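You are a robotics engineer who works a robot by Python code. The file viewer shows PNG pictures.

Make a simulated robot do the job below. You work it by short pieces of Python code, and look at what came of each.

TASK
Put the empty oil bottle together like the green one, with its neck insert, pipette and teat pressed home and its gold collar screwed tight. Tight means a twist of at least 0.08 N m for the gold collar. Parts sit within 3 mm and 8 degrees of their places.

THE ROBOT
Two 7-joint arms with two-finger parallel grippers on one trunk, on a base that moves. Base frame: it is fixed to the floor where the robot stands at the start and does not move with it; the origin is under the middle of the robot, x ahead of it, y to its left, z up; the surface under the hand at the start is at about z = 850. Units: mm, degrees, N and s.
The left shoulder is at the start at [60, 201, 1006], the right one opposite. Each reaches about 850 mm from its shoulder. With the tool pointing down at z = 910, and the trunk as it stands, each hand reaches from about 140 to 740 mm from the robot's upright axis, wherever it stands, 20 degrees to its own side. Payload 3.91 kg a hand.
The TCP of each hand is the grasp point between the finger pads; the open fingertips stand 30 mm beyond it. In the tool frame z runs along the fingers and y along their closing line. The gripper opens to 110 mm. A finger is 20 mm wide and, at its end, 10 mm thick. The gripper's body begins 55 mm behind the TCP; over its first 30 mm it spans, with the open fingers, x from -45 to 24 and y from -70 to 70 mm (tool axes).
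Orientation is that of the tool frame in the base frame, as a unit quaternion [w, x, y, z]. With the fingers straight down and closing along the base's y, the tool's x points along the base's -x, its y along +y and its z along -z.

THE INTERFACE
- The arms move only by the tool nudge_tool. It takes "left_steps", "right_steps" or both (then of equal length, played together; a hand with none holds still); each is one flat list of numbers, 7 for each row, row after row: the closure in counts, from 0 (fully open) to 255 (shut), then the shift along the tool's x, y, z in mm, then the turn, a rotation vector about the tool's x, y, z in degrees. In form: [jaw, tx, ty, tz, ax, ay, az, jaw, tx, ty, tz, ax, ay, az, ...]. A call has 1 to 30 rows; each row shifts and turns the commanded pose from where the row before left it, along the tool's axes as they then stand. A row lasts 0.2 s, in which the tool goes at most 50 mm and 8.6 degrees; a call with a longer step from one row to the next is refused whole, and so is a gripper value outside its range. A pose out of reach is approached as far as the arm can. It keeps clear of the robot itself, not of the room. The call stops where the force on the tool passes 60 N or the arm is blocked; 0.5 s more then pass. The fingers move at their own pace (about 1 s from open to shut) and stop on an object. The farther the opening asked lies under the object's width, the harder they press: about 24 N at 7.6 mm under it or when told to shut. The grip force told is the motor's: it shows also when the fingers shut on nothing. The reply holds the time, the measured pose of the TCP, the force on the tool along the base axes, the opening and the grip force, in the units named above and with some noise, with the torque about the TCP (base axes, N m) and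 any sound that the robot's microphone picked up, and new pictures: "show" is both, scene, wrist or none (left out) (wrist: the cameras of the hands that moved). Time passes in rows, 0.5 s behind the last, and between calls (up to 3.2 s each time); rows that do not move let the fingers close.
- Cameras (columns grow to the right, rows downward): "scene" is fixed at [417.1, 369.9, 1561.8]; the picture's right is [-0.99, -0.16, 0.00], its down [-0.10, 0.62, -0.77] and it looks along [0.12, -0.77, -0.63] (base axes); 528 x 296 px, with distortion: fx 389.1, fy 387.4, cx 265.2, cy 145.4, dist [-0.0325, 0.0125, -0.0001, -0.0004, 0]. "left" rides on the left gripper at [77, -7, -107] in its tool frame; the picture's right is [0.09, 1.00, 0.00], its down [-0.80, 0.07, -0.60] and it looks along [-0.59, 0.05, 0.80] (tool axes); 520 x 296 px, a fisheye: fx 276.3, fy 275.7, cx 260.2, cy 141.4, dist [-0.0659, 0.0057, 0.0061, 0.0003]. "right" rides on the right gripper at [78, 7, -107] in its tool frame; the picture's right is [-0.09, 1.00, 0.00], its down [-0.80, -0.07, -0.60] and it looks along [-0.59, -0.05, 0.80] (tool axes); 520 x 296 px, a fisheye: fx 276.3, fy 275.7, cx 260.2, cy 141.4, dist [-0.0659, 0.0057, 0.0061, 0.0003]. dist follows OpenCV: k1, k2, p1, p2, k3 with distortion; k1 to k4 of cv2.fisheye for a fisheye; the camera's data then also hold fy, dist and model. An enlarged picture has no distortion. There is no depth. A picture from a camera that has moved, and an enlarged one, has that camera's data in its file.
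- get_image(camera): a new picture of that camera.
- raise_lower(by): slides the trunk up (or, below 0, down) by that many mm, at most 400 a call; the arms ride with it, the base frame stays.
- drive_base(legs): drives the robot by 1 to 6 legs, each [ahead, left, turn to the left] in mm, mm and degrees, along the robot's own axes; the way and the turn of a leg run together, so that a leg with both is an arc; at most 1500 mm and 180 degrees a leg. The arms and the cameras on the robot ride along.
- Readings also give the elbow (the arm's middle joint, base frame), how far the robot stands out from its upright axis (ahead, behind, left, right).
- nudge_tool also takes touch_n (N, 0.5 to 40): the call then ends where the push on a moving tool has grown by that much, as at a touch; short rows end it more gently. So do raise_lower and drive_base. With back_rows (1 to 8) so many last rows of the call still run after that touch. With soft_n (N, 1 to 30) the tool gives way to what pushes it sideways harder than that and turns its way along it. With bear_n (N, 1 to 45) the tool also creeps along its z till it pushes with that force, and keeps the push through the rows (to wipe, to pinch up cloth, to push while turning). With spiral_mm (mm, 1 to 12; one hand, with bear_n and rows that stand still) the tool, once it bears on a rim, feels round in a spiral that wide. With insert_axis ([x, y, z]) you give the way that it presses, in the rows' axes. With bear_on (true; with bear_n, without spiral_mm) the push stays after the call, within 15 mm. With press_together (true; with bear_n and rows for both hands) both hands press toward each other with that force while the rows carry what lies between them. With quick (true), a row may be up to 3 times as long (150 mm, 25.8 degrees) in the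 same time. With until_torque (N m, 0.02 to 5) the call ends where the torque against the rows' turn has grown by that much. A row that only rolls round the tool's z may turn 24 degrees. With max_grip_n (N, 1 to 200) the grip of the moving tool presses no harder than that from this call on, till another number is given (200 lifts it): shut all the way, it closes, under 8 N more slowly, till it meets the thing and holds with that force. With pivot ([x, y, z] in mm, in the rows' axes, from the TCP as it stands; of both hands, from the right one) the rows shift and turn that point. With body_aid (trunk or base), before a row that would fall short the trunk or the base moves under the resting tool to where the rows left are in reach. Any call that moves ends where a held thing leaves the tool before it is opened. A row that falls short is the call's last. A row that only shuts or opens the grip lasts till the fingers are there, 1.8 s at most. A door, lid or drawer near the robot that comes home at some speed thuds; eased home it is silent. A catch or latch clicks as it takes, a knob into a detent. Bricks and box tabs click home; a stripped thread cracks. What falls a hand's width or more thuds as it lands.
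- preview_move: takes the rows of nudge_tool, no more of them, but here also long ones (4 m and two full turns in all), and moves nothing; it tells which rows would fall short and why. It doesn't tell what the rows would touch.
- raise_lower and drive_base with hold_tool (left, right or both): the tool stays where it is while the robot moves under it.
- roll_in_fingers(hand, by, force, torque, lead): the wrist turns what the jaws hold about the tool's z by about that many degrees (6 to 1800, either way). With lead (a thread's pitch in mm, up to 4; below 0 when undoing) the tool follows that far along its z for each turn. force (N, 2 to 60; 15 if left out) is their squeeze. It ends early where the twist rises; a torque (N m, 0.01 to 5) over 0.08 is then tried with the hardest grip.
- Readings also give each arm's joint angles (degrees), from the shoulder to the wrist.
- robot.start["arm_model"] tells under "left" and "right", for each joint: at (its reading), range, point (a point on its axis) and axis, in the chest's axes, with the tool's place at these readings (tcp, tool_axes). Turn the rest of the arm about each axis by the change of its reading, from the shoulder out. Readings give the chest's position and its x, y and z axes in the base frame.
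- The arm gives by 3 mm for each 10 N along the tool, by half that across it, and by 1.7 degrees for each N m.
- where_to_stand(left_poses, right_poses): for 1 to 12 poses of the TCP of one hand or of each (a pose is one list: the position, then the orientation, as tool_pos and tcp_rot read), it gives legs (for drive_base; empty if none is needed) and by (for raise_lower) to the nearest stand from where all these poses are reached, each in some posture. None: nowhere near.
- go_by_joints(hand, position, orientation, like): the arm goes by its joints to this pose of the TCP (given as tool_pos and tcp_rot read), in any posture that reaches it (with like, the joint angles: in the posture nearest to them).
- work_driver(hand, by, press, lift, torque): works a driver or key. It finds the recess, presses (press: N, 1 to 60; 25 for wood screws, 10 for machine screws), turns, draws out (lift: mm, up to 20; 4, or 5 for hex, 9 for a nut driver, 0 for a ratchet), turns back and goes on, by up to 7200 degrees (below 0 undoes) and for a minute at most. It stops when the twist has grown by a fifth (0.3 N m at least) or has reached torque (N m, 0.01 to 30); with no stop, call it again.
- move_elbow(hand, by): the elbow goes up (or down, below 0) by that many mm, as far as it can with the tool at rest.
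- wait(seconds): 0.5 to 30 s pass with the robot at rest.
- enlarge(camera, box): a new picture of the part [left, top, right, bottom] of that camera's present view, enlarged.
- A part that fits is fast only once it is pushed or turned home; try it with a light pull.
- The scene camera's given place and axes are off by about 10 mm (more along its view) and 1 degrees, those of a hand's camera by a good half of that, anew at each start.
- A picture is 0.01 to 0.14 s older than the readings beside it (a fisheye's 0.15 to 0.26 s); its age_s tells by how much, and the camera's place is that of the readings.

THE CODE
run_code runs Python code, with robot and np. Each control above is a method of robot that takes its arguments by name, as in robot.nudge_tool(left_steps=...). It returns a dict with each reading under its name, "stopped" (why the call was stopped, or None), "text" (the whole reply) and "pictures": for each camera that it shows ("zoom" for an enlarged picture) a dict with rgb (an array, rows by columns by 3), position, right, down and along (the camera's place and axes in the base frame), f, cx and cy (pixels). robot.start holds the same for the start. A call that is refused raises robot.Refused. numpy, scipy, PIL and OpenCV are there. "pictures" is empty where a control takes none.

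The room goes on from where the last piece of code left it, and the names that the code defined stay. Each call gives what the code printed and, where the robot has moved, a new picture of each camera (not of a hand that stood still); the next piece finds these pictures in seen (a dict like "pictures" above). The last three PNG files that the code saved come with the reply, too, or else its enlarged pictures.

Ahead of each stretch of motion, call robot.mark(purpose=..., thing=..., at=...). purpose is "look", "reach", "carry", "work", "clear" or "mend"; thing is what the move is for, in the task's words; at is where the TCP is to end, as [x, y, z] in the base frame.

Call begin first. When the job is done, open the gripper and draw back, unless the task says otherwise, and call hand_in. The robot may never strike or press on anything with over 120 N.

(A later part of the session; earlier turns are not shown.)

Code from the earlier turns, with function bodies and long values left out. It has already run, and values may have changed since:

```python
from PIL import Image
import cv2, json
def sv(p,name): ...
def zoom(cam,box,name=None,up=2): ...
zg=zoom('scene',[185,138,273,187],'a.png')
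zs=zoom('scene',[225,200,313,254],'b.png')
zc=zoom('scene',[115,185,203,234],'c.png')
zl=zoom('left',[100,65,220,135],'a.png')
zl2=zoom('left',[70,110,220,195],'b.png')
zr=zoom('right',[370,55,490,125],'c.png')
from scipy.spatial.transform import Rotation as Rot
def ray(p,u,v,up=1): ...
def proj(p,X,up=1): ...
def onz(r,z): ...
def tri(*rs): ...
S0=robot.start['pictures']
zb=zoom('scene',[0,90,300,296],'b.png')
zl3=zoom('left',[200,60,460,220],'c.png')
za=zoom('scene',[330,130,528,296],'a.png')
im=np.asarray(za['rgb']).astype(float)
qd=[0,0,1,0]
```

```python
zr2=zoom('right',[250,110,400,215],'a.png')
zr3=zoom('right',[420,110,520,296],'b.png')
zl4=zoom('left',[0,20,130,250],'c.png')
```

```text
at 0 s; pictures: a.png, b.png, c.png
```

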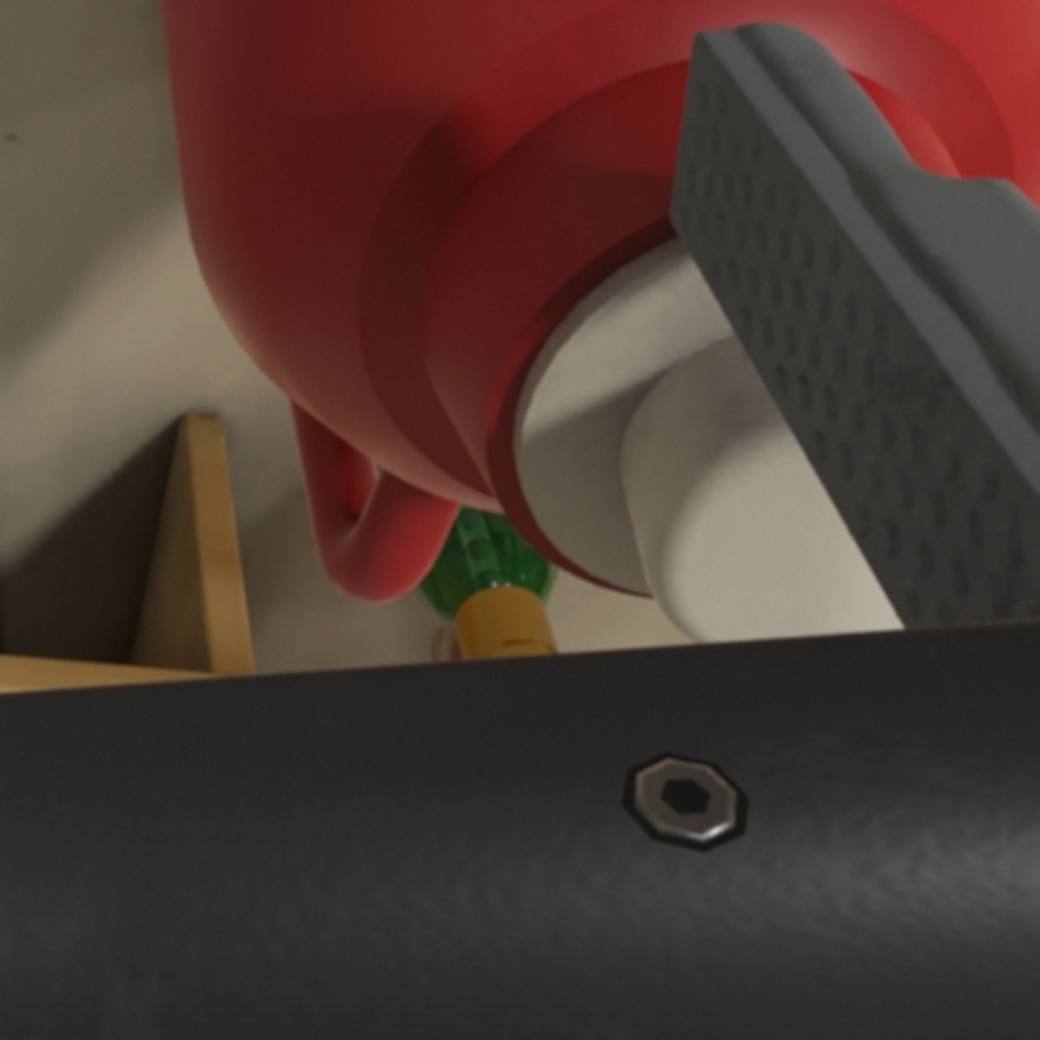

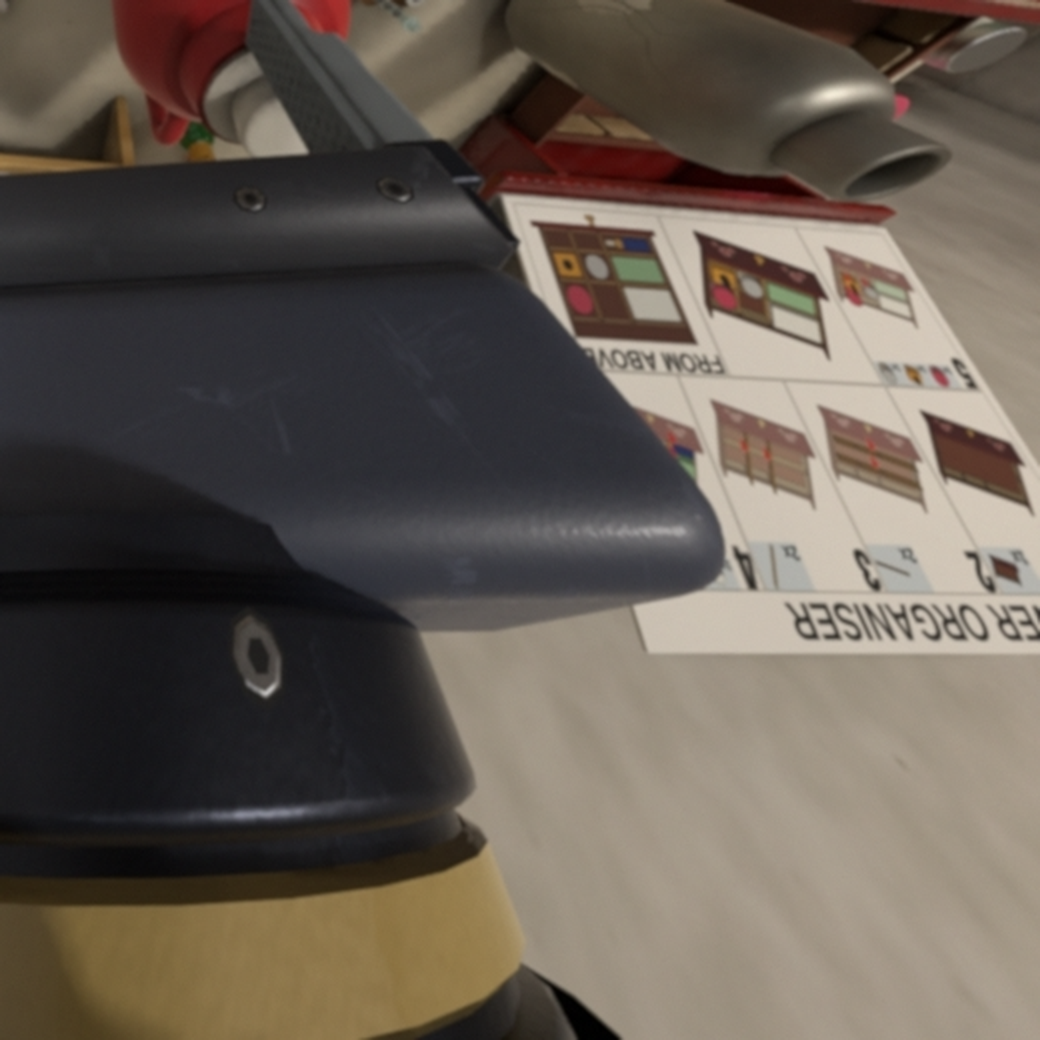

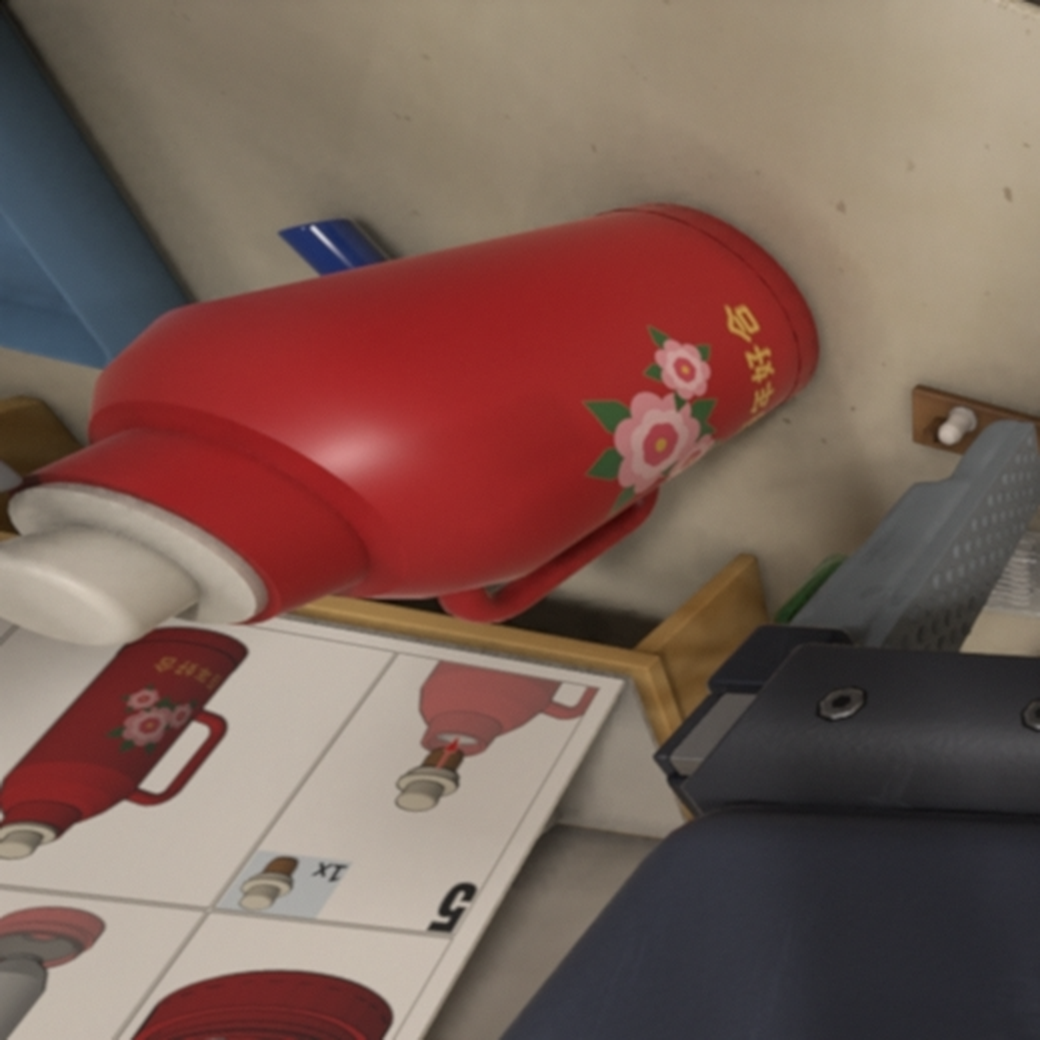

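```python
zs2=zoom('scene',[160,80,350,187],'a.png')
zs3=zoom('scene',[290,190,400,260],'b.png')
zs4=zoom('scene',[120,180,310,296],'c.png')
```

```text
at 0 s; pictures: a.png, b.png, c.png
```

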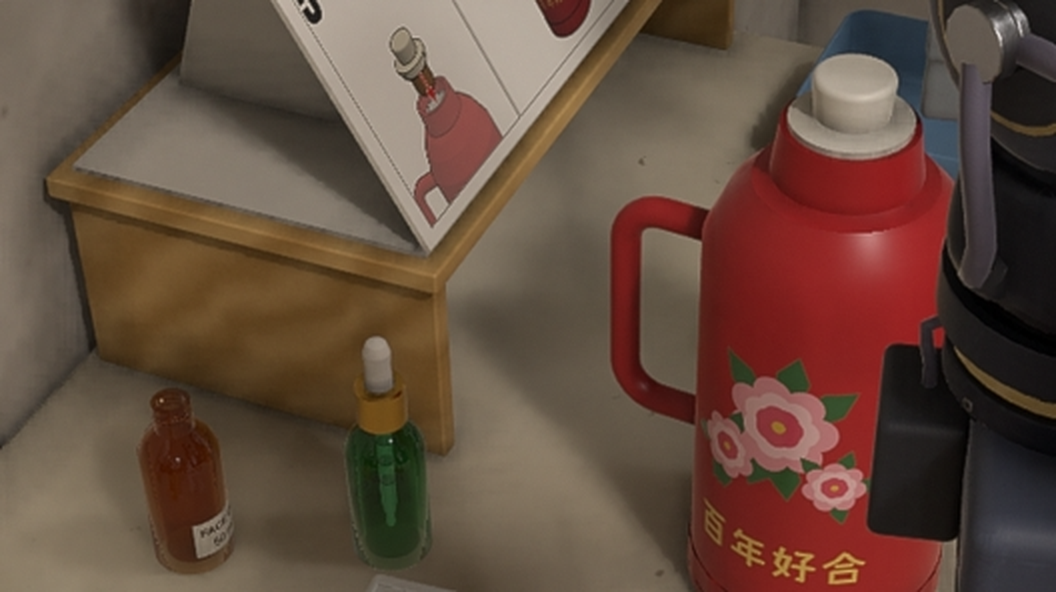

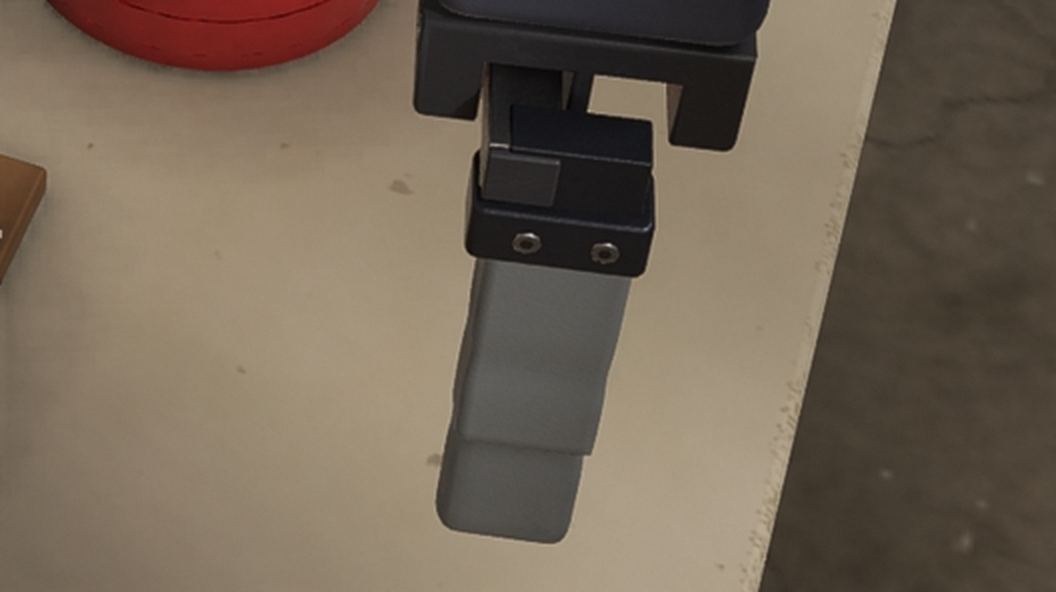

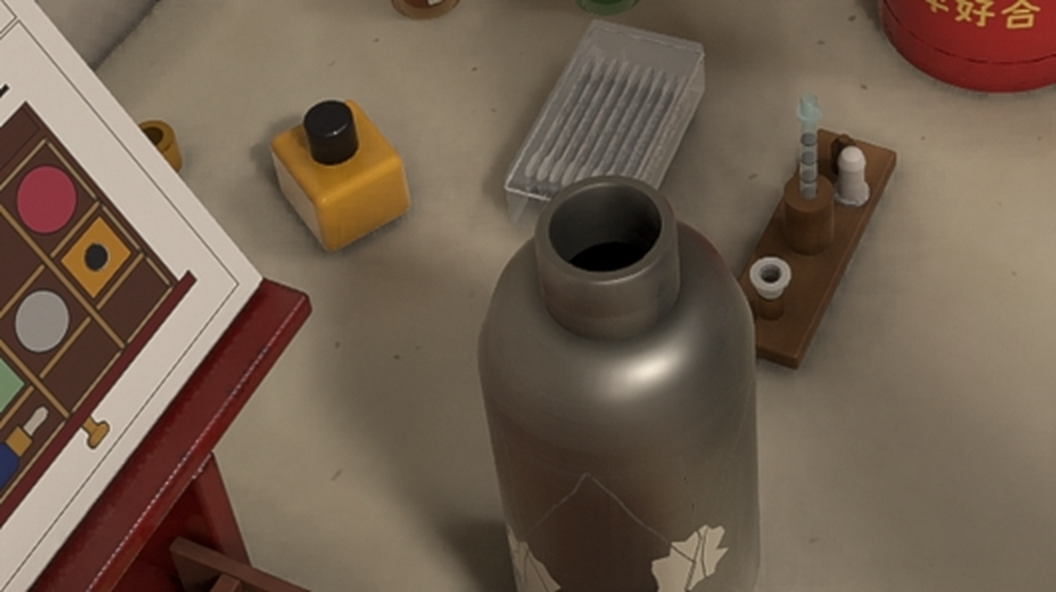

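```python
from scipy.optimize import least_squares
CAL={'scene':np.zeros(6),'left':np.zeros(6),'right':np.zeros(6)}
def cor(p,cam,c=None):
    c=CAL[cam] if c is None else c
    R=np.stack([p['right'],p['down'],p['along']],1)
    R2=R@Rot.from_rotvec(np.radians(c[3:])).as_matrix()
    q=dict(p); q['position']=np.array(p['position'])+R@c[:3]; q['right'],q['down'],q['along']=R2.T
    return q
OBS={}
def ob(name,cam,p,u,v,up=2,s=2.0): OBS.setdefault(name,[]).append((cam,p,u,v,up,s))
ONTAB=set(); KNOWN={}
ob('ins','scene',zs,459,372);ob('ins','left',zl,690,630);ob('ins','right',zr,401,613)
ob('teat_top','scene',zs,634,112,s=5);ob('teat_top','left',zl,346,513,s=5)
ob('pipfl','scene',zs,542,26,s=3);ob('pipfl','right',zr,381,689,s=3)
ob('pl1','scene',zs,516,553,s=4);ob('pl1','left',zl,812,527,s=4);ob('pl1','right',zr,438,533,s=4)
ob('pl2','scene',zs,729,109,s=4);ob('pl2','left',zl,249,378,s=4)
ob('pl3','scene',zs,565,61,s=4);ob('pl3','left',zl,251,527,s=4)
ob('sp1','scene',zs,985,372);ob('sp1','left',zl,461,104);ONTAB.add('sp1')
ob('sp2','scene',zs,788,80);ob('sp2','left',zl,168,306);ONTAB.add('sp2')
ob('sp3','scene',zs3,401,186);ob('sp3','left',zl4,841,207);ONTAB.add('sp3')
ob('sp4','scene',zs4,863,87);ob('sp4','left',zl,80,433);ONTAB.add('sp4')
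ob('sp5','scene',zs4,852,18);ob('sp5','left',zl2,170,151);ONTAB.add('sp5')
ob('fl1','scene',zs2,779,428);ob('fl1','left',zl4,661,444)
ob('fl2','scene',zs2,833,488);ob('fl2','left',zl4,685,369)
ob('shelf_foot','scene',zs2,445,456,s=3);ob('shelf_foot','left',zl4,753,555,s=3);ob('shelf_foot','right',zr2,220,417,s=4);ONTAB.add('shelf_foot')
ob('postR_bl','scene',zs2,429,253,s=3);ob('postR_bl','left',zl4,626,682,s=3)
ob('postL_br','scene',zs4,263,279,s=3);ob('postL_br','right',zr3,501,195,s=3)
ob('postL_tr','scene',zb,178,41,s=2);ob('postL_tr','right',zr3,650,653,s=3)
ob('steel_top','scene',zs4,605,227,s=3);ob('steel_top','right',zr3,893,175,s=4)
ob('red_top','scene',zs2,856,78,s=5);ob('red_top','left',zl4,42,602,s=15)
ob('ftip','scene',zs3,502,536,s=8);KNOWN['ftip']=(np.array([376.8,-4.5+65,1114.6]),1.5)
ZT=[850.]
def bundle(verbose=True):
    names=[n for n in OBS if len(OBS[n])>1 or n in KNOWN or n in ONTAB]
    X0=[]
    for n in names:
        rs=[ray(cor(p,c),u,v,up) for c,p,u,v,up,s in OBS[n]]
        X0.append(KNOWN[n][0] if n in KNOWN else (tri(*rs)[0] if len(rs)>1 else onz(rs[0],850)))
    x0=np.concatenate([CAL['scene'],CAL['left'],CAL['right'],ZT,np.ravel(X0)])
    def res(x,rep=False):
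        C={'scene':x[:6],'left':x[6:12],'right':x[12:18]}; zt=x[18]; X=x[19:].reshape(-1,3)
        r=list(x[:6]/np.array([8,8,14,.8,.8,.8]))+list(x[6:18]/np.tile([4,4,5,.45,.45,.45],2))+[(zt-ZPRI[0])/ZPRI[1]]
        for n,P in zip(names,X):
            e=[]
            for c,p,u,v,up,s in OBS[n]:
                q=cor(p,c,C[c]); d=proj(q,P,up)[0]-[u,v]
                if c!='scene': s=np.hypot(s,0.4*p['f']*up/np.linalg.norm(P-q['position']))
                r+=list(d/s); e.append(np.round(d,1).tolist())
            if n in ONTAB: r.append((P[2]-zt)/0.3)
            if n in KNOWN: r+=list((P-KNOWN[n][0])/KNOWN[n][1])
            if rep: print(n,P,e)
        return np.array(r)
    s=least_squares(res,x0,loss='soft_l1',f_scale=2)
    x=s.x; CAL['scene'],CAL['left'],CAL['right']=x[:6].copy(),x[6:12].copy(),x[12:18].copy(); ZT[0]=x[18]
    if verbose: res(x,True)
    print(CAL,ZT,s.cost)
    return dict(zip(names,x[19:].reshape(-1,3)))
ZPRI=[850,4]
PT=bundle()
cs=lambda p:cor(p,'scene')
for n,p,u,v,z in [('amber base',zg,113,497,0),('green base',zg,545,487,0),('collar',zc,305,262,18),('perf',zc,725,535,0),('perf2',zc,915,437,0),('edge1',zs3,897,0,0),('edge2',zs3,762,590,0),('wall1',zc,165,108,0),('wall2',zs2,95,350,0),('shelfback',zs2,100,360,0),('box',zs4,513,222,0),('box2',zs4,705,88,0)]:
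    print(n,onz(ray(cs(p),u,v,2),ZT[0]+z))
def zat(r,xy):
    o,d=r; t=((np.array(xy[:2])-o[:2])@d[:2])/(d[:2]@d[:2]); return o+t*d
A=onz(ray(cs(zg),113,497,2),ZT[0]);G=onz(ray(cs(zg),545,487,2),ZT[0])
print('amber top',zat(ray(cs(zg),60,174,2),A),'green top',zat(ray(cs(zg),509,45,2),G),'collar top',zat(ray(cs(zg),517,137,2),G),'collar bot',zat(ray(cs(zg),523,212,2),G))
for n,P,w in (('amber',A+[0,0,30],178),('collar',G+[0,0,90],112),('neck',A+[0,0,90],87),('teat',G+[0,0,110],62)):
    print(n,w/2/zg['f']*((P-cs(zg)['position'])@cs(zg)['along']))
```

```text
ins [ 520.46 -128.42  884.39] [[0.8, 0.7], [-0.5, 0.5], [-0.2, 1.6]]
teat_top [ 496.5  -197.04  887.19] [[0.3, 0.6], [-0.5, 0.5]]
pipfl [ 511.23 -169.57  940.7 ] [[-0.6, -0.4], [0.2, -1.1]]
pl1 [ 505.95 -106.63  859.07] [[-1.0, 1.8], [-4.1, 0.9], [1.5, -1.5]]
pl2 [ 479.81 -224.71  860.25] [[-0.1, -0.1], [0.1, -0.1]]
pl3 [ 516.82 -233.41  859.16] [[-0.3, -0.8], [0.7, -0.7]]
sp1 [ 420.07 -172.44  850.48] [[-0.3, -0.9], [1.2, -0.9]]
sp2 [ 469.04 -243.54  850.5 ] [[-0.0, -0.1], [0.1, -0.1]]
sp3 [ 381.41 -243.11  850.51] [[-0.5, 0.1], [-0.1, -0.9]]
sp4 [ 501.28 -271.34  850.48] [[0.7, -0.2], [0.1, 0.5]]
sp5 [ 513.71 -316.82  850.49] [[0.2, -0.1], [0.1, 0.1]]
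fl1 [ 460.81 -277.31  980.94] [[0.0, 0.2], [-0.1, 0.1]]
fl2 [ 437.08 -277.16  951.69] [[0.0, 0.2], [-0.2, 0.2]]
shelf_foot [ 629.27 -379.23  850.52] [[0.1, -0.0], [2.2, 1.1], [-1.7, -1.4]]
postR_bl [ 629.46 -375.78  976.59] [[-0.0, 0.1], [-0.1, 0.1]]
postL_br [695.72 -38.25 958.42] [[-0.1, -0.1], [0.1, -0.2]]
postL_tr [ 839.47  -69.58 1217.98] [[-0.1, -0.3], [0.3, -0.7]]
steel_top [ 544.98    6.99 1074.92] [[0.3, 0.2], [-0.2, 1.0]]
red_top [ 443.57 -329.06 1115.9 ] [[-0.2, 0.5], [-1.6, 0.5]]
ftip [ 376.72   60.27 1114.77] [[-0.5, 1.2]]
{'scene': array([-3.56, 11.74,  1.72, -0.25, -1.15, -0.29]), 'left': array([ 1.2 ,  0.5 , -0.63, -0.13,  0.37,  0.09]), 'right': array([-1.13, -0.27,  0.47,  0.25, -0.24,  0.29])} [np.float64(850.4974607605022)] 5.510708837393962
amber base [ 730.27 -296.55  850.5 ]
green base [ 639.56 -314.9   850.5 ]
collar [ 818.71 -169.64  868.5 ]
perf [ 722.01 -133.14  850.5 ]
perf2 [ 694.06 -161.76  850.5 ]
edge1 [ 239.54 -340.31  850.5 ]
edge2 [ 286.45 -126.45  850.5 ]
wall1 [ 875.76 -218.96  850.5 ]
wall2 [ 827.81 -429.84  850.5 ]
shelfback [ 822.38 -422.42  850.5 ]
box [ 645.88 -162.94  850.5 ]
box2 [ 576.93 -257.86  850.5 ]
amber top [ 729.71 -296.81  941.39] green top [ 638.73 -315.16  972.29] collar top [ 638.79 -315.14  948.51] collar bot [ 638.95 -315.09  928.54]
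amber 37.43833080602844
collar 22.67034000296531
neck 17.58750718020434
teat 12.38075527991474
at 0 s; pictures: none, as the robot has not moved
```

```python
from scipy.spatial.transform import Slerp, RotationSpline
from scipy.interpolate import CubicSpline, PchipInterpolator
AM=robot.start['arm_model']
ST=dict(robot.start)
def q2R(q): return Rot.from_quat([q[1],q[2],q[3],q[0]]).as_matrix()
def R2q(R): x,y,z,w=Rot.from_matrix(R).as_quat(); return [w,x,y,z]
R0=np.diag([-1.,1,-1])
def Rz(a): return Rot.from_euler('z',a,degrees=True).as_matrix()
def Ry(a): return Rot.from_euler('y',a,degrees=True).as_matrix()
def ORI(h,t=0): return Rz(h)@Ry(-t)@R0
def fk(hand,q,chest=None):
    m=AM[hand]; R=np.eye(3); t=np.zeros(3); P=[];Ax=[]
    for i in range(7):
        p=R@np.array(m['point'][i])+t; a=R@np.array(m['axis'][i]); a/=np.linalg.norm(a); P.append(p);Ax.append(a)
        Q=Rot.from_rotvec(a*np.radians(q[i]-m['at'][i])).as_matrix()
        R=Q@R; t=Q@(t-p)+p
    c=np.array([2.,-1.,ST['chest position'][2]]) if chest is None else chest
    return R@np.array(m['tcp'])+t+c, R@np.array(m['tool_axes']).T, np.array(P)+c, np.array(Ax)
def ik(hand,q,p,R):
    q=np.array(q,float); lo,hi=np.array(AM[hand]['range']).T
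    for _ in range(40):
        pp,RR,P,Ax=fk(hand,q)
        e=np.r_[(p-pp)/300,Rot.from_matrix(R@RR.T).as_rotvec()]
        if np.linalg.norm(e)<2e-4: break
        J=np.vstack([np.cross(Ax,pp-P).T/300,Ax.T])
        d=J.T@np.linalg.solve(J@J.T+1e-4*np.eye(6),e); d*=min(1,0.1/np.abs(d).max())
        q=np.clip(q+np.degrees(d),lo,hi)
    return q,np.linalg.norm(e)
def boxpts(x,y,z,n=12):
    g=np.meshgrid(*[np.linspace(a,b,max(2,int(abs(b-a)/n)+1)) for a,b in (x,y,z)]); return np.stack([k.ravel() for k in g],1)
def handpts(w,hand):
    s=7 if hand=='right' else -7
    L=[]
    for sg in (1,-1):
        L+=[('finger',boxpts((-10,10),(sg*w/2,sg*(w/2+10)),(5,30),7),0),('finger',boxpts((-10,10),(sg*w/2,sg*(w/2+16)),(-40,5),10),0),('carr',boxpts((-13,13),(sg*w/2,sg*(w/2+18)),(-55,-38)),0)]
    L+=[('body',boxpts((-24,24),(-58,58),(-130,-55)),0),('box',boxpts((-45,-24),(-25,25),(-135,-80)),0)]
    L+=[('wrist',np.array([[0,0,z] for z in (-140,-160,-180)]),43),('wrist',np.array([[0,0,-205.]]),58),('cam',np.array([[84,s-8,-115.],[84,s+8,-115],[65,s,-135],[70,s,-155]]),20)]
    return L
def armpts(hand,q,w):
    p,R,P,Ax=fk(hand,q)
    L=[(n,x@R.T+p,r) for n,x,r in handpts(w,hand)]
    L+=[('fore',np.linspace(P[3],P[5],12),55),('elbow',P[3:4],72),('upper',np.linspace(P[1],P[3],12),62)]
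    return L
def dcyl(X,c,r,z0,z1):
    a=np.hypot(X[:,0]-c[0],X[:,1]-c[1])-r; b=np.maximum(X[:,2]-z1,z0-X[:,2])
    return np.hypot(np.maximum(a,0),np.maximum(b,0))+np.minimum(np.maximum(a,b),0)
def dbox(X,o,R,lo,hi):
    Y=(X-np.array(o))@R; d=np.maximum(np.array(lo)-Y,Y-np.array(hi))
    return np.linalg.norm(np.maximum(d,0),axis=1)+np.minimum(d.max(1),0)
RT=Rz(-12.4)
for n,(u,v,z) in dict(d1=(403,290,895),d2=(428,235,895),d3=(537,205,895),d4=(568,145,895),rk=(585,115,855),rk2=(485,305,855),dr=(317,390,850),dr2=(330,485,920)).items(): print(n,onz(ray(cor(zl3,'left'),u,v,2),z))
print('perf cap',zat(ray(cs(zc),722,220,2),[722,-162]),zat(ray(cs(zc),707,420,2),[722,-135]),'box',zat(ray(cs(zs4),504,188,2),[646,-163]),'handle',zat(ray(cs(zs2),612,230,2),[535,-345]))
OB={'table':lambda X:dbox(X,[286,-126,850.5],RT,[0,-800,-40],[600,520,0]),
'wall':lambda X:dbox(X,[876,-219,850],RT,[0,-900,-40],[100,900,1500]),
'red':lambda X:np.minimum.reduce([dcyl(X,(443.5,-329),58,850,1055),dcyl(X,(443.5,-329),36,850,1098),dcyl(X,(443.5,-329),19,850,1118),dbox(X,[443.5,-329,850],RT,[0,-15,80],[103,15,200])]),
'steel':lambda X:np.minimum(dcyl(X,(545,7),48,850,1040),dcyl(X,(545,7),22,850,1076)),
'green':lambda X:np.minimum(dcyl(X,(639.5,-315),19,850,925),dcyl(X,(639.5,-315),11,850,974)),
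'perf':lambda X:np.minimum(dcyl(X,(722,-162),29,850,897),dcyl(X,(722,-162),13,850,918)),
'buds':lambda X:dbox(X,[646,-163,850],RT,[-52,-110,0],[2,2,32]),
'dresser':lambda X:np.minimum(dbox(X,[696,-38,958],RT,[-22,-8,-110],[210,300,0]),dbox(X,[696,-38,958],RT@Ry(29.5),[0,0,0],[5,300,300])),
'shelf':lambda X:np.minimum(dbox(X,[629,-376,977],RT,[-10,-400,-130],[210,8,0]),dbox(X,[629,-376,977],RT@Ry(29.5),[0,-400,0],[5,0,300])),
'stand':lambda X:np.minimum.reduce([dcyl(X,(511,-169.5),6,850,950),dcyl(X,(511,-169.5),12,850,893),dcyl(X,(520.5,-128.4),9,850,885),dcyl(X,(496.5,-197),7,850,889)]),
}
def clear(hand,q,w,skip=()):
    out={}
    for n,X,r in armpts(hand,q,w):
        for k,f in OB.items():
            if k in skip: continue
            d=f(X).min()-r
            if k not in out or d<out[k][0]: out[k]=(d,n)
    return out
zh=zoom('scene',[300,0,410,62],None)
im=cv2.resize(np.asarray(zh['rgb']).astype(np.uint8),None,fx=2,fy=2,interpolation=cv2.INTER_CUBIC); im=(255*(im/255)**0.6).astype(np.uint8)
for n,X,r in armpts('right',ST['right_joint angles'],110):
    for x in X:
        u,v=proj(cs(zh),x,2)[0]; d=(x-cs(zh)['position'])@cs(zh)['along']
        if r>0 or n=='box': cv2.circle(im,(int(u),int(v)),max(1,int(r*zh['f']*2/d)),(0,255,0),1)
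Image.fromarray(im).save('a.png')
r=robot.get_image(camera='left'); print(r.keys(), r['text'])
```

```text
d1 [429.31  91.57 895.  ]
d2 [405.31  96.39 895.  ]
d3 [389.48 137.36 895.  ]
d4 [366.22 141.98 895.  ]
rk [361.43 162.17 855.  ]
rk2 [447.66 144.26 855.  ]
dr [502.55  72.42 850.  ]
dr2 [515.12  72.46 920.  ]
perf cap [ 723.55 -161.12  907.54] [ 721.29 -135.42  881.39] box [ 647.48 -162.38  874.37] handle [ 540.3  -344.11 1022.64]
dict_keys(['stopped', 'text', 'taken', 'pictures']) taken
at 0 s; pictures: a.png
```

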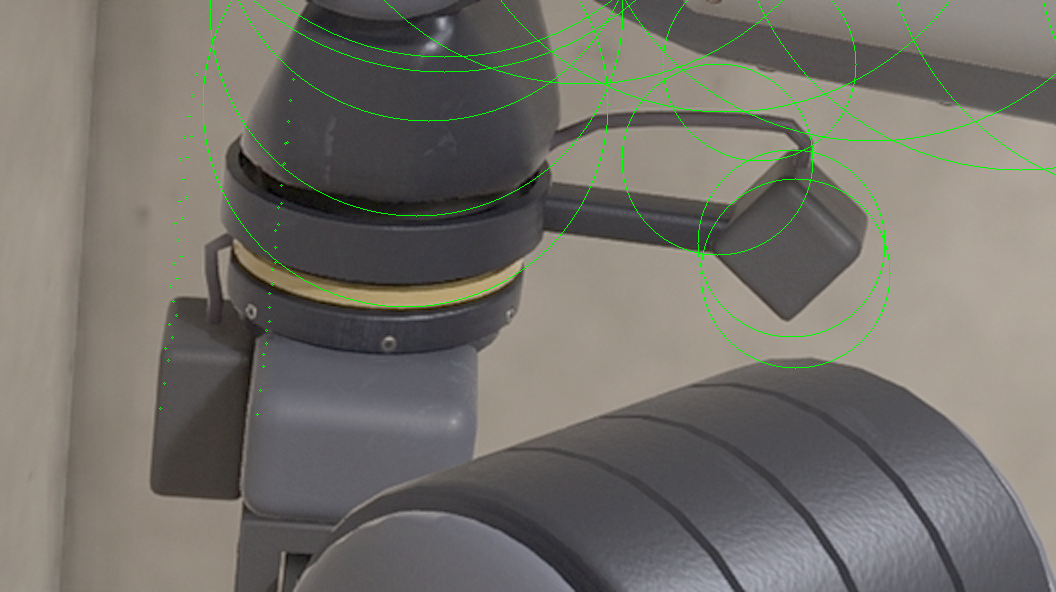

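```python
def handpts(w,hand):
    s=7 if hand=='right' else -7
    L=[]
    for sg in (1,-1):
        L+=[('finger',boxpts((-10,10),(sg*w/2,sg*(w/2+10)),(5,30),7),0),('finger',boxpts((-10,10),(sg*w/2,sg*(w/2+16)),(-40,5),10),0),('carr',boxpts((-13,13),(sg*w/2,sg*(w/2+18)),(-55,-38)),0)]
    L+=[('body',boxpts((-24,24),(-58,58),(-100,-45)),0),('box',boxpts((-45,-24),(-25,25),(-108,-58)),0)]
    L+=[('wrist',np.array([[0,0,z] for z in (-120,-140,-160,-180)]),38),('wrist',np.array([[0,0,-205.]]),55),('cam',np.array([[84,s,-115.],[62,s,-122]]),20)]
    return L
OB['rack']=lambda X:dbox(X,[429,90,850],RT,[-85,0,0],[25,200,50])
OB['drawer']=lambda X:dbox(X,[502,70,850],RT,[0,0,0],[200,250,75])
OB['perf']=lambda X:np.minimum(dcyl(X,(722,-162),29,850,884),dcyl(X,(723,-161),13,850,910))
def pose(hand): return np.array(ST[hand+'_tool_pos'],float), q2R(ST[hand+'_tcp_rot'])
def jaw(w): return float(np.clip(round(255*(1-w/110.)),0,255))
JW={'left':110.,'right':110.}
def dense(hand,wps,start=None,smooth=True):
    p0,Ra=pose(hand) if start is None else start[:2]
    P=np.array([p0]+[np.array(w[0],float) for w in wps]); Rs=Rot.from_matrix([Ra]+[w[1] for w in wps]); Wd=[JW[hand] if start is None else start[2]]+[w[2] for w in wps]
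    ds=np.maximum(np.hypot(np.linalg.norm(np.diff(P,axis=0),axis=1),2*np.degrees((Rs[:-1].inv()*Rs[1:]).magnitude())),1e-3)
    s=np.r_[0,np.cumsum(ds)]; t=np.linspace(0,s[-1],600)
    Pd=PchipInterpolator(s,P)(t) if smooth else np.stack([np.interp(t,s,P[:,i]) for i in range(3)],1)
    return Pd,Slerp(s,Rs)(np.clip(t,0,s[-1])),np.interp(t,s,Wd)
def cost(D,v,w):
    Pd,Rd,_=D
    return np.r_[0,np.cumsum(np.maximum(np.maximum(np.linalg.norm(np.diff(Pd,axis=0),axis=1)/v,np.degrees((Rd[:-1].inv()*Rd[1:]).magnitude())/w),1e-9))]
def sample(D,n,v,w):
    c=cost(D,v,w); k=np.arange(n); sp=np.minimum(1,np.minimum(k+1,n-k)/2.5); u=np.r_[0,np.cumsum(sp)]/sp.sum()*c[-1]
    i=np.clip(np.interp(u,c,np.arange(len(c))),0,len(c)-1); ar=np.arange(len(c))
    return np.stack([np.interp(i,ar,D[0][:,j]) for j in range(3)],1),Slerp(ar,D[1])(i).as_matrix(),np.interp(i,ar,D[2])
def plan(v=35,w=7.5,n=None,smooth=True,starts={},**hs):
    Ds={h:dense(h,wp,starts.get(h),smooth) for h,wp in hs.items()}
    if n is None: n=max(int(np.ceil(cost(D,v,w)[-1]+1.6)) for D in Ds.values())
    return {h:sample(D,n,v,w) for h,D in Ds.items()}
def rows(T):
    P,R,Wd=T; out=[]
    for i in range(1,len(P)):
        out+=[jaw(Wd[i])]+list(R[i-1].T@(P[i]-P[i-1]))+list(np.degrees(Rot.from_matrix(R[i-1].T@R[i]).as_rotvec()))
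    return [float(x) for x in out]
def sim(PL,q0=None,skip=(),lim=45,ws=None):
    q={h:np.array(ST[h+'_joint angles'],float) for h in ('left','right')}
    if q0: q.update(q0)
    n=len(list(PL.values())[0][0]); best={}; w=dict(JW); w.update(ws or {}); mm=(1e9,)
    for i in range(n):
        for h,T in PL.items():
            q[h],e=ik(h,q[h],T[0][i],T[1][i]); w[h]=T[2][i]
            if e>3e-3: print('  IK short',h,i,round(e,3),q[h])
            for k,(d,nm) in clear(h,q[h],w[h],skip).items():
                if (h,k) not in best or d<best[h,k][0]: best[h,k]=(round(float(d)),nm,i)
        for n1,X1,r1 in armpts('left',q['left'],w['left']):
            for n2,X2,r2 in armpts('right',q['right'],w['right']):
                d=np.linalg.norm(X1[:,None]-X2[None],axis=2).min()-r1-r2
                if d<mm[0]: mm=(round(float(d)),n1,n2,i)
    print('rows',n-1,'near:',{k:v for k,v in best.items() if v[0]<lim},'arm-arm',mm)
    for h in PL: print('  ',h,'q',q[h].round(0),'elbow',fk(h,q[h])[2][3].round(0))
    return q
def prev(PL): print(robot.preview_move(**{h+'_steps':rows(T) for h,T in PL.items()})['text'])
def upd(r,hs=('left','right')):
    ST.update({k:v for k,v in r.items() if k!='pictures'})
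    print('t',r.get('clock'),'stopped:',r['stopped'],'chest',r.get('chest position'))
    for h in hs:
        print(' ',h,r[h+'_tool_pos'],'F',r[h+'_wrist_force'],'T',r[h+'_torque'],'w',r[h+'_grip_width'],'g',r[h+'_grasp_force'],'q',np.round(r[h+'_joint angles']),'elb',np.round(r[h+'_elbow']))
    for k in r:
        if k not in robot.start: print('  ',k,r[k])
def run(PL,**kw):
    r=robot.nudge_tool(**{h+'_steps':rows(T) for h,T in PL.items()},**kw)
    for h,T in PL.items(): JW[h]=T[2][-1]
    upd(r,list(PL)); return r
def end(PL,h): T=PL[h]; return T[0][-1],T[1][-1],T[2][-1]
W=np.array([400.,-105.,850.5])
RL=ORI(110,-75); pL=W+[0,0,38]-RL[:,2]*14
RB=ORI(-45,30); neck=np.array([730,-296.6,932.]); pB=neck-RB[:,2]*22
print(RL,pL,pB)
P1=plan(right=[([409,-395,1165],ORI(0,2),100),([440,-300,1190],ORI(-8,8),70),([540,-205,1150],ORI(-25,20),50),(pB-RB[:,2]*95,RB,50)],
        left=[([365,20,1120],ORI(30,-15),100),([350,30,1040],ORI(80,-50),80),(pL-RL[:,2]*50+[0,0,40],RL,70)])
q1=sim(P1); prev(P1)
P2=plan(right=[(pB,RB,50)],starts={'right':end(P1,'right')}); q2=sim(P2,q1)
RW=ORI(20,30); pW=W+[0,0,81.5]-RW[:,2]*22
P3=plan(right=[(pB+[-10,15,70],RB,17),([600,-185,1075],ORI(-20,30),17),([460,-120,1075],ORI(10,30),17),(pW+[0,0,70],RW,17),(pW,RW,17)],left=[(pL,RL,70)],starts={'right':end(P2,'right'),'left':end(P1,'left')}); q3=sim(P3,q2)
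RC=ORI(20,35); pC=np.array([819,-170,864.])-RC[:,2]*23
P4=plan(right=[(pW+[0,0,110],RW,40),([600,-170,1020],RC,40),(pC-RC[:,2]*90,RC,40),(pC,RC,40)],starts={'right':end(P3,'right')}); q4=sim(P4,q3,ws={'left':37})
```

```text
[[ 0.09 -0.94  0.33]
 [-0.24 -0.34 -0.91]
 [ 0.97  0.   -0.26]] [395.37 -92.29 892.12] [ 722.22 -288.82  951.05]
rows 20 near: {('right', 'red'): (-1, 'finger', 0), ('right', 'green'): (42, 'finger', 20), ('left', 'rack'): (44, 'box', 20)} arm-arm (166, 'cam', 'cam', 11)
   right q [-15.  49. -14.  49. -34.  67.  57.] elbow [ 307. -217. 1237.]
   left q [-14.  35.  -2. 133. 118.  51.   5.] elbow [ 249.  251. 1283.]
every row is in reach
rows 5 near: {('right', 'red'): (44, 'fore', 5), ('right', 'green'): (9, 'body', 5)} arm-arm (166, 'finger', 'upper', 5)
   right q [ -8.  58. -14.  44. -34.  60.  56.] elbow [ 344. -227. 1189.]
rows 18 near: {('right', 'red'): (44, 'fore', 0), ('right', 'green'): (9, 'body', 0), ('left', 'table'): (13, 'box', 18), ('left', 'rack'): (-4, 'wrist', 18)} arm-arm (29, 'cam', 'body', 18)
   right q [-24.   9.  -2. 131. -48.  24.  39.] elbow [ 108. -296. 1328.]
   left q [-18.  50.  -1. 126. 128.  55.  -4.] elbow [ 307.  201. 1237.]
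rows 19 near: {('right', 'table'): (2, 'finger', 19), ('right', 'wall'): (40, 'finger', 19), ('right', 'red'): (-10, 'elbow', 19), ('right', 'perf'): (11, 'body', 19), ('right', 'buds'): (41, 'cam', 19)} arm-arm (22, 'finger', 'finger', 0)
   right q [  1.  75.   4.  23. -12.  50. -21.] elbow [ 387. -234. 1088.]
at 0 s; pictures: scene
```

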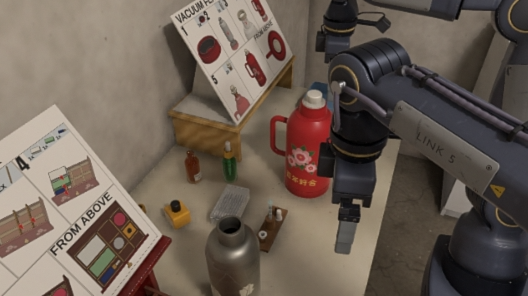

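```python
import copy
ST0=copy.deepcopy({k:v for k,v in ST.items() if k!='pictures'})
for up in (70,110):
    print('=== up',up)
    ST=copy.deepcopy(ST0)
    for k in ('chest position','left_tool_pos','right_tool_pos'): ST[k]=np.array(ST[k],float)+[0,0,up]
    W=np.array([395.,-115.,850.5])
    RL=ORI(118,-74); pL=W+[0,0,39]-RL[:,2]*15
    RB=ORI(-52,27); pB=neck-RB[:,2]*23
    P1=plan(right=[([450,-320,1127+up],ORI(-10,6),85),([560,-220,1160],ORI(-30,20),55),(pB-RB[:,2]*95,RB,46)],
            left=[([355,15,1140],ORI(45,-22),100),([345,15,1040],ORI(90,-52),80),(pL-RL[:,2]*50+[0,0,40],RL,70)])
    q1=sim(P1)
    P2=plan(right=[(pB,RB,46)],starts={'right':end(P1,'right')}); q2=sim(P2,q1)
    RW=ORI(25,27); pW=W+[0,0,81.5]-RW[:,2]*23
    P3=plan(right=[(pB+[-10,15,70],RB,17),([600,-185,1075],ORI(-20,27),17),([460,-120,1075],ORI(10,27),17),(pW+[0,0,70],RW,17),(pW,RW,17)],left=[(pL,RL,70)],starts={'right':end(P2,'right'),'left':end(P1,'left')}); q3=sim(P3,q2)
    RC=ORI(20,36); pC=np.array([819,-170,864.])-RC[:,2]*23
    P4=plan(right=[(pW+[0,0,110],RW,40),([600,-170,1020],RC,40),(pC-RC[:,2]*90,RC,40),(pC,RC,40)],starts={'right':end(P3,'right')}); q4=sim(P4,q3,ws={'left':37})
ST=copy.deepcopy(ST0)
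```

```text
=== up 70
rows 21 near: {('right', 'red'): (44, 'finger', 8)} arm-arm (162, 'cam', 'cam', 11)
   right q [-13.  56. -17.  47. -30.  66.  64.] elbow [ 334. -205. 1276.]
   left q [-14.  52.   1. 137. 141.  62. -18.] elbow [ 318.  215. 1296.]
rows 5 near: {('right', 'green'): (18, 'body', 5)} arm-arm (178, 'carr', 'upper', 5)
   right q [ -6.  66. -17.  41. -30.  59.  63.] elbow [ 366. -218. 1220.]
rows 18 near: {('right', 'green'): (18, 'body', 0), ('left', 'table'): (16, 'box', 18), ('left', 'rack'): (25, 'wrist', 18)} arm-arm (26, 'cam', 'body', 18)
   right q [-29.  20. -17. 135. -59.   8.  42.] elbow [ 160. -259. 1395.]
   left q [-16.  65.   2. 126. 145.  64. -21.] elbow [ 355.  171. 1240.]
rows 19 near: {('right', 'table'): (2, 'finger', 19), ('right', 'wall'): (40, 'finger', 19), ('right', 'red'): (-7, 'elbow', 19), ('right', 'perf'): (9, 'body', 19), ('right', 'buds'): (39, 'cam', 19)} arm-arm (21, 'finger', 'finger', 0)
   right q [  5.  80.  12.  26. -21.  41. -21.] elbow [ 392. -248. 1124.]
=== up 110
rows 21 near: {} arm-arm (163, 'cam', 'cam', 11)
   right q [-13.  58. -18.  50. -30.  61.  66.] elbow [ 341. -203. 1306.]
   left q [ -5.  61.   6. 134. 140.  63. -27.] elbow [ 354.  234. 1280.]
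rows 5 near: {('right', 'green'): (18, 'body', 5)} arm-arm (196, 'cam', 'upper', 5)
   right q [ -5.  69. -18.  42. -30.  55.  64.] elbow [ 374. -216. 1243.]
rows 18 near: {('right', 'green'): (18, 'body', 0), ('left', 'table'): (16, 'box', 18), ('left', 'rack'): (25, 'wrist', 18)} arm-arm (26, 'cam', 'body', 18)
   right q [-50.  36. -45. 136. -63. -12.  50.] elbow [ 189. -154. 1426.]
   left q [ -8.  73.   7. 122. 142.  63. -28.] elbow [ 381.  194. 1224.]
rows 19 near: {('right', 'table'): (2, 'finger', 19), ('right', 'wall'): (40, 'finger', 19), ('right', 'red'): (-9, 'elbow', 19), ('right', 'perf'): (9, 'body', 19), ('right', 'buds'): (39, 'cam', 19)} arm-arm (21, 'finger', 'finger', 0)
   right q [  8.  85.  22.  24. -32.  40. -20.] elbow [ 394. -253. 1130.]
at 0 s; pictures: none, as the robot has not moved
```

```python
W=np.array([395.,-115.,850.5])
RL=ORI(118,-74); pL=W+[0,0,39]-RL[:,2]*15
RB=ORI(-52,27); pB=neck-RB[:,2]*23
robot.mark(purpose='reach',thing='empty oil bottle',at=list(map(float,pB)))
r=robot.raise_lower(by=60); upd(r)
P1=plan(right=[([450,-320,1190],ORI(-10,6),85),([560,-220,1160],ORI(-30,20),55),(pB-RB[:,2]*85,RB,46)],
        left=[([355,15,1140],ORI(45,-22),100),([345,15,1040],ORI(90,-52),80),(pL-RL[:,2]*50+[0,0,40],RL,70)])
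q1=sim(P1)
t=robot.preview_move(**{h+'_steps':rows(T) for h,T in P1.items()})['text']; print(t)
if 'every row is in reach' in t:
    r=run(P1); print(r['text']); print(end(P1,'right')[0],end(P1,'left')[0])
```

```text
t 1.3 stopped: None chest [1.5, -0.6, 1066.9]
  left [377.1, -3.5, 1204.1] F [-0.1, 0.5, 0.3] T [0.01, 0.0, 0.01] w 109.8 g 0.0 q [-44.  24.   1.  77. -15.  94.  46.] elb [ 159.  220. 1390.]
  right [407.3, -403.3, 1186.7] F [0.7, -1.9, -0.5] T [0.0, 0.02, 0.01] w 110.1 g 0.1 q [ -1.   8. -16.  75. -17.  92. -16.] elb [ 106. -317. 1382.]
rows 21 near: {('right', 'red'): (37, 'finger', 7)} arm-arm (161, 'cam', 'cam', 10)
   right q [-13.  57. -17.  45. -30.  66.  63.] elbow [ 336. -206. 1263.]
   left q [-15.  49.   0. 137. 141.  61. -16.] elbow [ 307.  213. 1298.]
every row is in reach
t 6.9 stopped: None chest [3.4, -1.2, 1066.8]
  right [698.0, -257.2, 1030.5] F [-0.8, 0.9, 0.2] T [-0.01, 0.0, -0.02] w 45.0 g 0.2 q [-14.  56. -17.  47. -31.  66.  64.] elb [ 331. -204. 1268.]
  left [365.3, -61.1, 946.4] F [0.0, -0.1, 0.5] T [-0.01, 0.07, 0.03] w 68.9 g 0.1 q [-15.  49.   2. 138. 142.  61. -18.] elb [ 310.  217. 1297.]
   left joints allow a turn about the tool's z of [210.0, -240.0]
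   right joints allow a turn about the tool's z of [120.0, -240.0]
clock: 6.9
left_tool_pos: [365.3, -61.1, 946.4]
left_tcp_rot: [0.309, 0.684, -0.412, 0.516]
left_wrist_force: [0.0, -0.1, 0.5]
left_torque: [-0.01, 0.07, 0.03]
left_grip_width: 68.9
left_grasp_force: 0.1
left_joint angles: [-14.7, 48.9, 1.7, 137.7, 141.7, 61.0, -17.5]
left_elbow: [309.9, 216.9, 1297.4]
right_tool_pos: [698.0, -257.2, 1030.5]
right_tcp_rot: [0.213, 0.425, 0.874, -0.104]
right_wrist_force: [-0.8, 0.9, 0.2]
right_torque: [-0.01, 0.0, -0.02]
right_grip_width: 45.0
right_grasp_force: 0.2
right_joint angles: [-13.5, 55.5, -17.4, 47.1, -30.6, 65.8, 63.7]
right_elbow: [331.0, -203.8, 1267.5]
left joints allow a turn about the tool's z of: [210.0, -240.0]
right joints allow a turn about the tool's z of: [120.0, -240.0]
trunk travel left (down, up): [-510.0, 80.0]
robot x, y, heading: [3.5, -2.2, -0.0]
stands out: [740.0, 287.0, 288.0, 294.0]
chest position: [3.4, -1.2, 1066.8]
chest axes: [[1.0, 0.0, -0.0024], [0.0, 1.0, 0.0002], [0.0024, -0.0002, 1.0]]
[ 699.81 -257.96 1028.23] [365.67 -59.83 947.42]
at 7 s; pictures: scene, right, left
```

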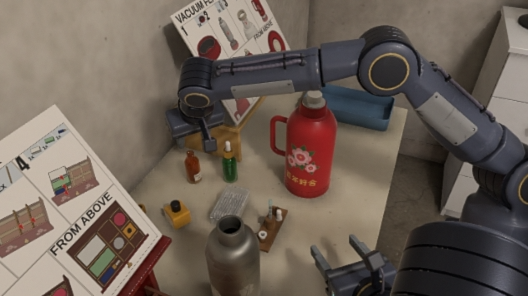

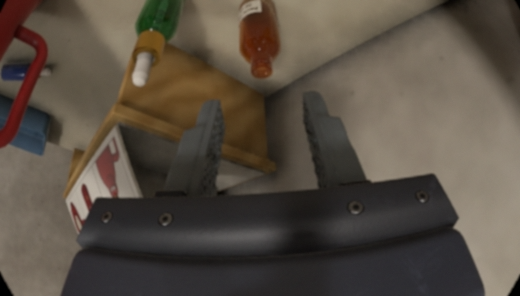

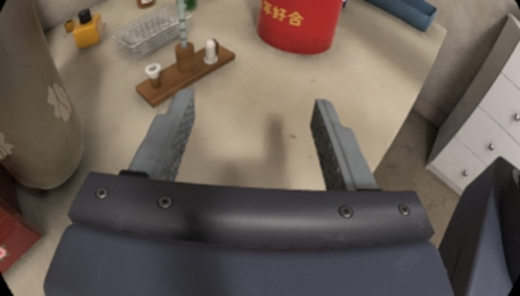

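```python
r1=zoom('right',[200,0,330,130],'a.png')
r1b=zoom('right',[100,10,230,140],'b.png')
l1=zoom('left',[130,0,240,110],'c.png')
for z in (r1,r1b,l1,seen['right'],seen['left']): print(z['position'],z['along'],z['f'])
```

```text
[ 632.  -159.7 1089.7] [ 0.51 -0.74 -0.44] 942.0
[ 632.  -159.7 1089.7] [ 0.51 -0.74 -0.44] 796.6
[ 332.1   13.3 1051.8] [ 0.24 -0.56 -0.79] 980.8
[ 632.  -159.7 1089.7] [ 0.51 -0.74 -0.44] 276.3
[ 332.1   13.3 1051.8] [ 0.24 -0.56 -0.79] 276.3
at 7 s; pictures: a.png, b.png, c.png
```

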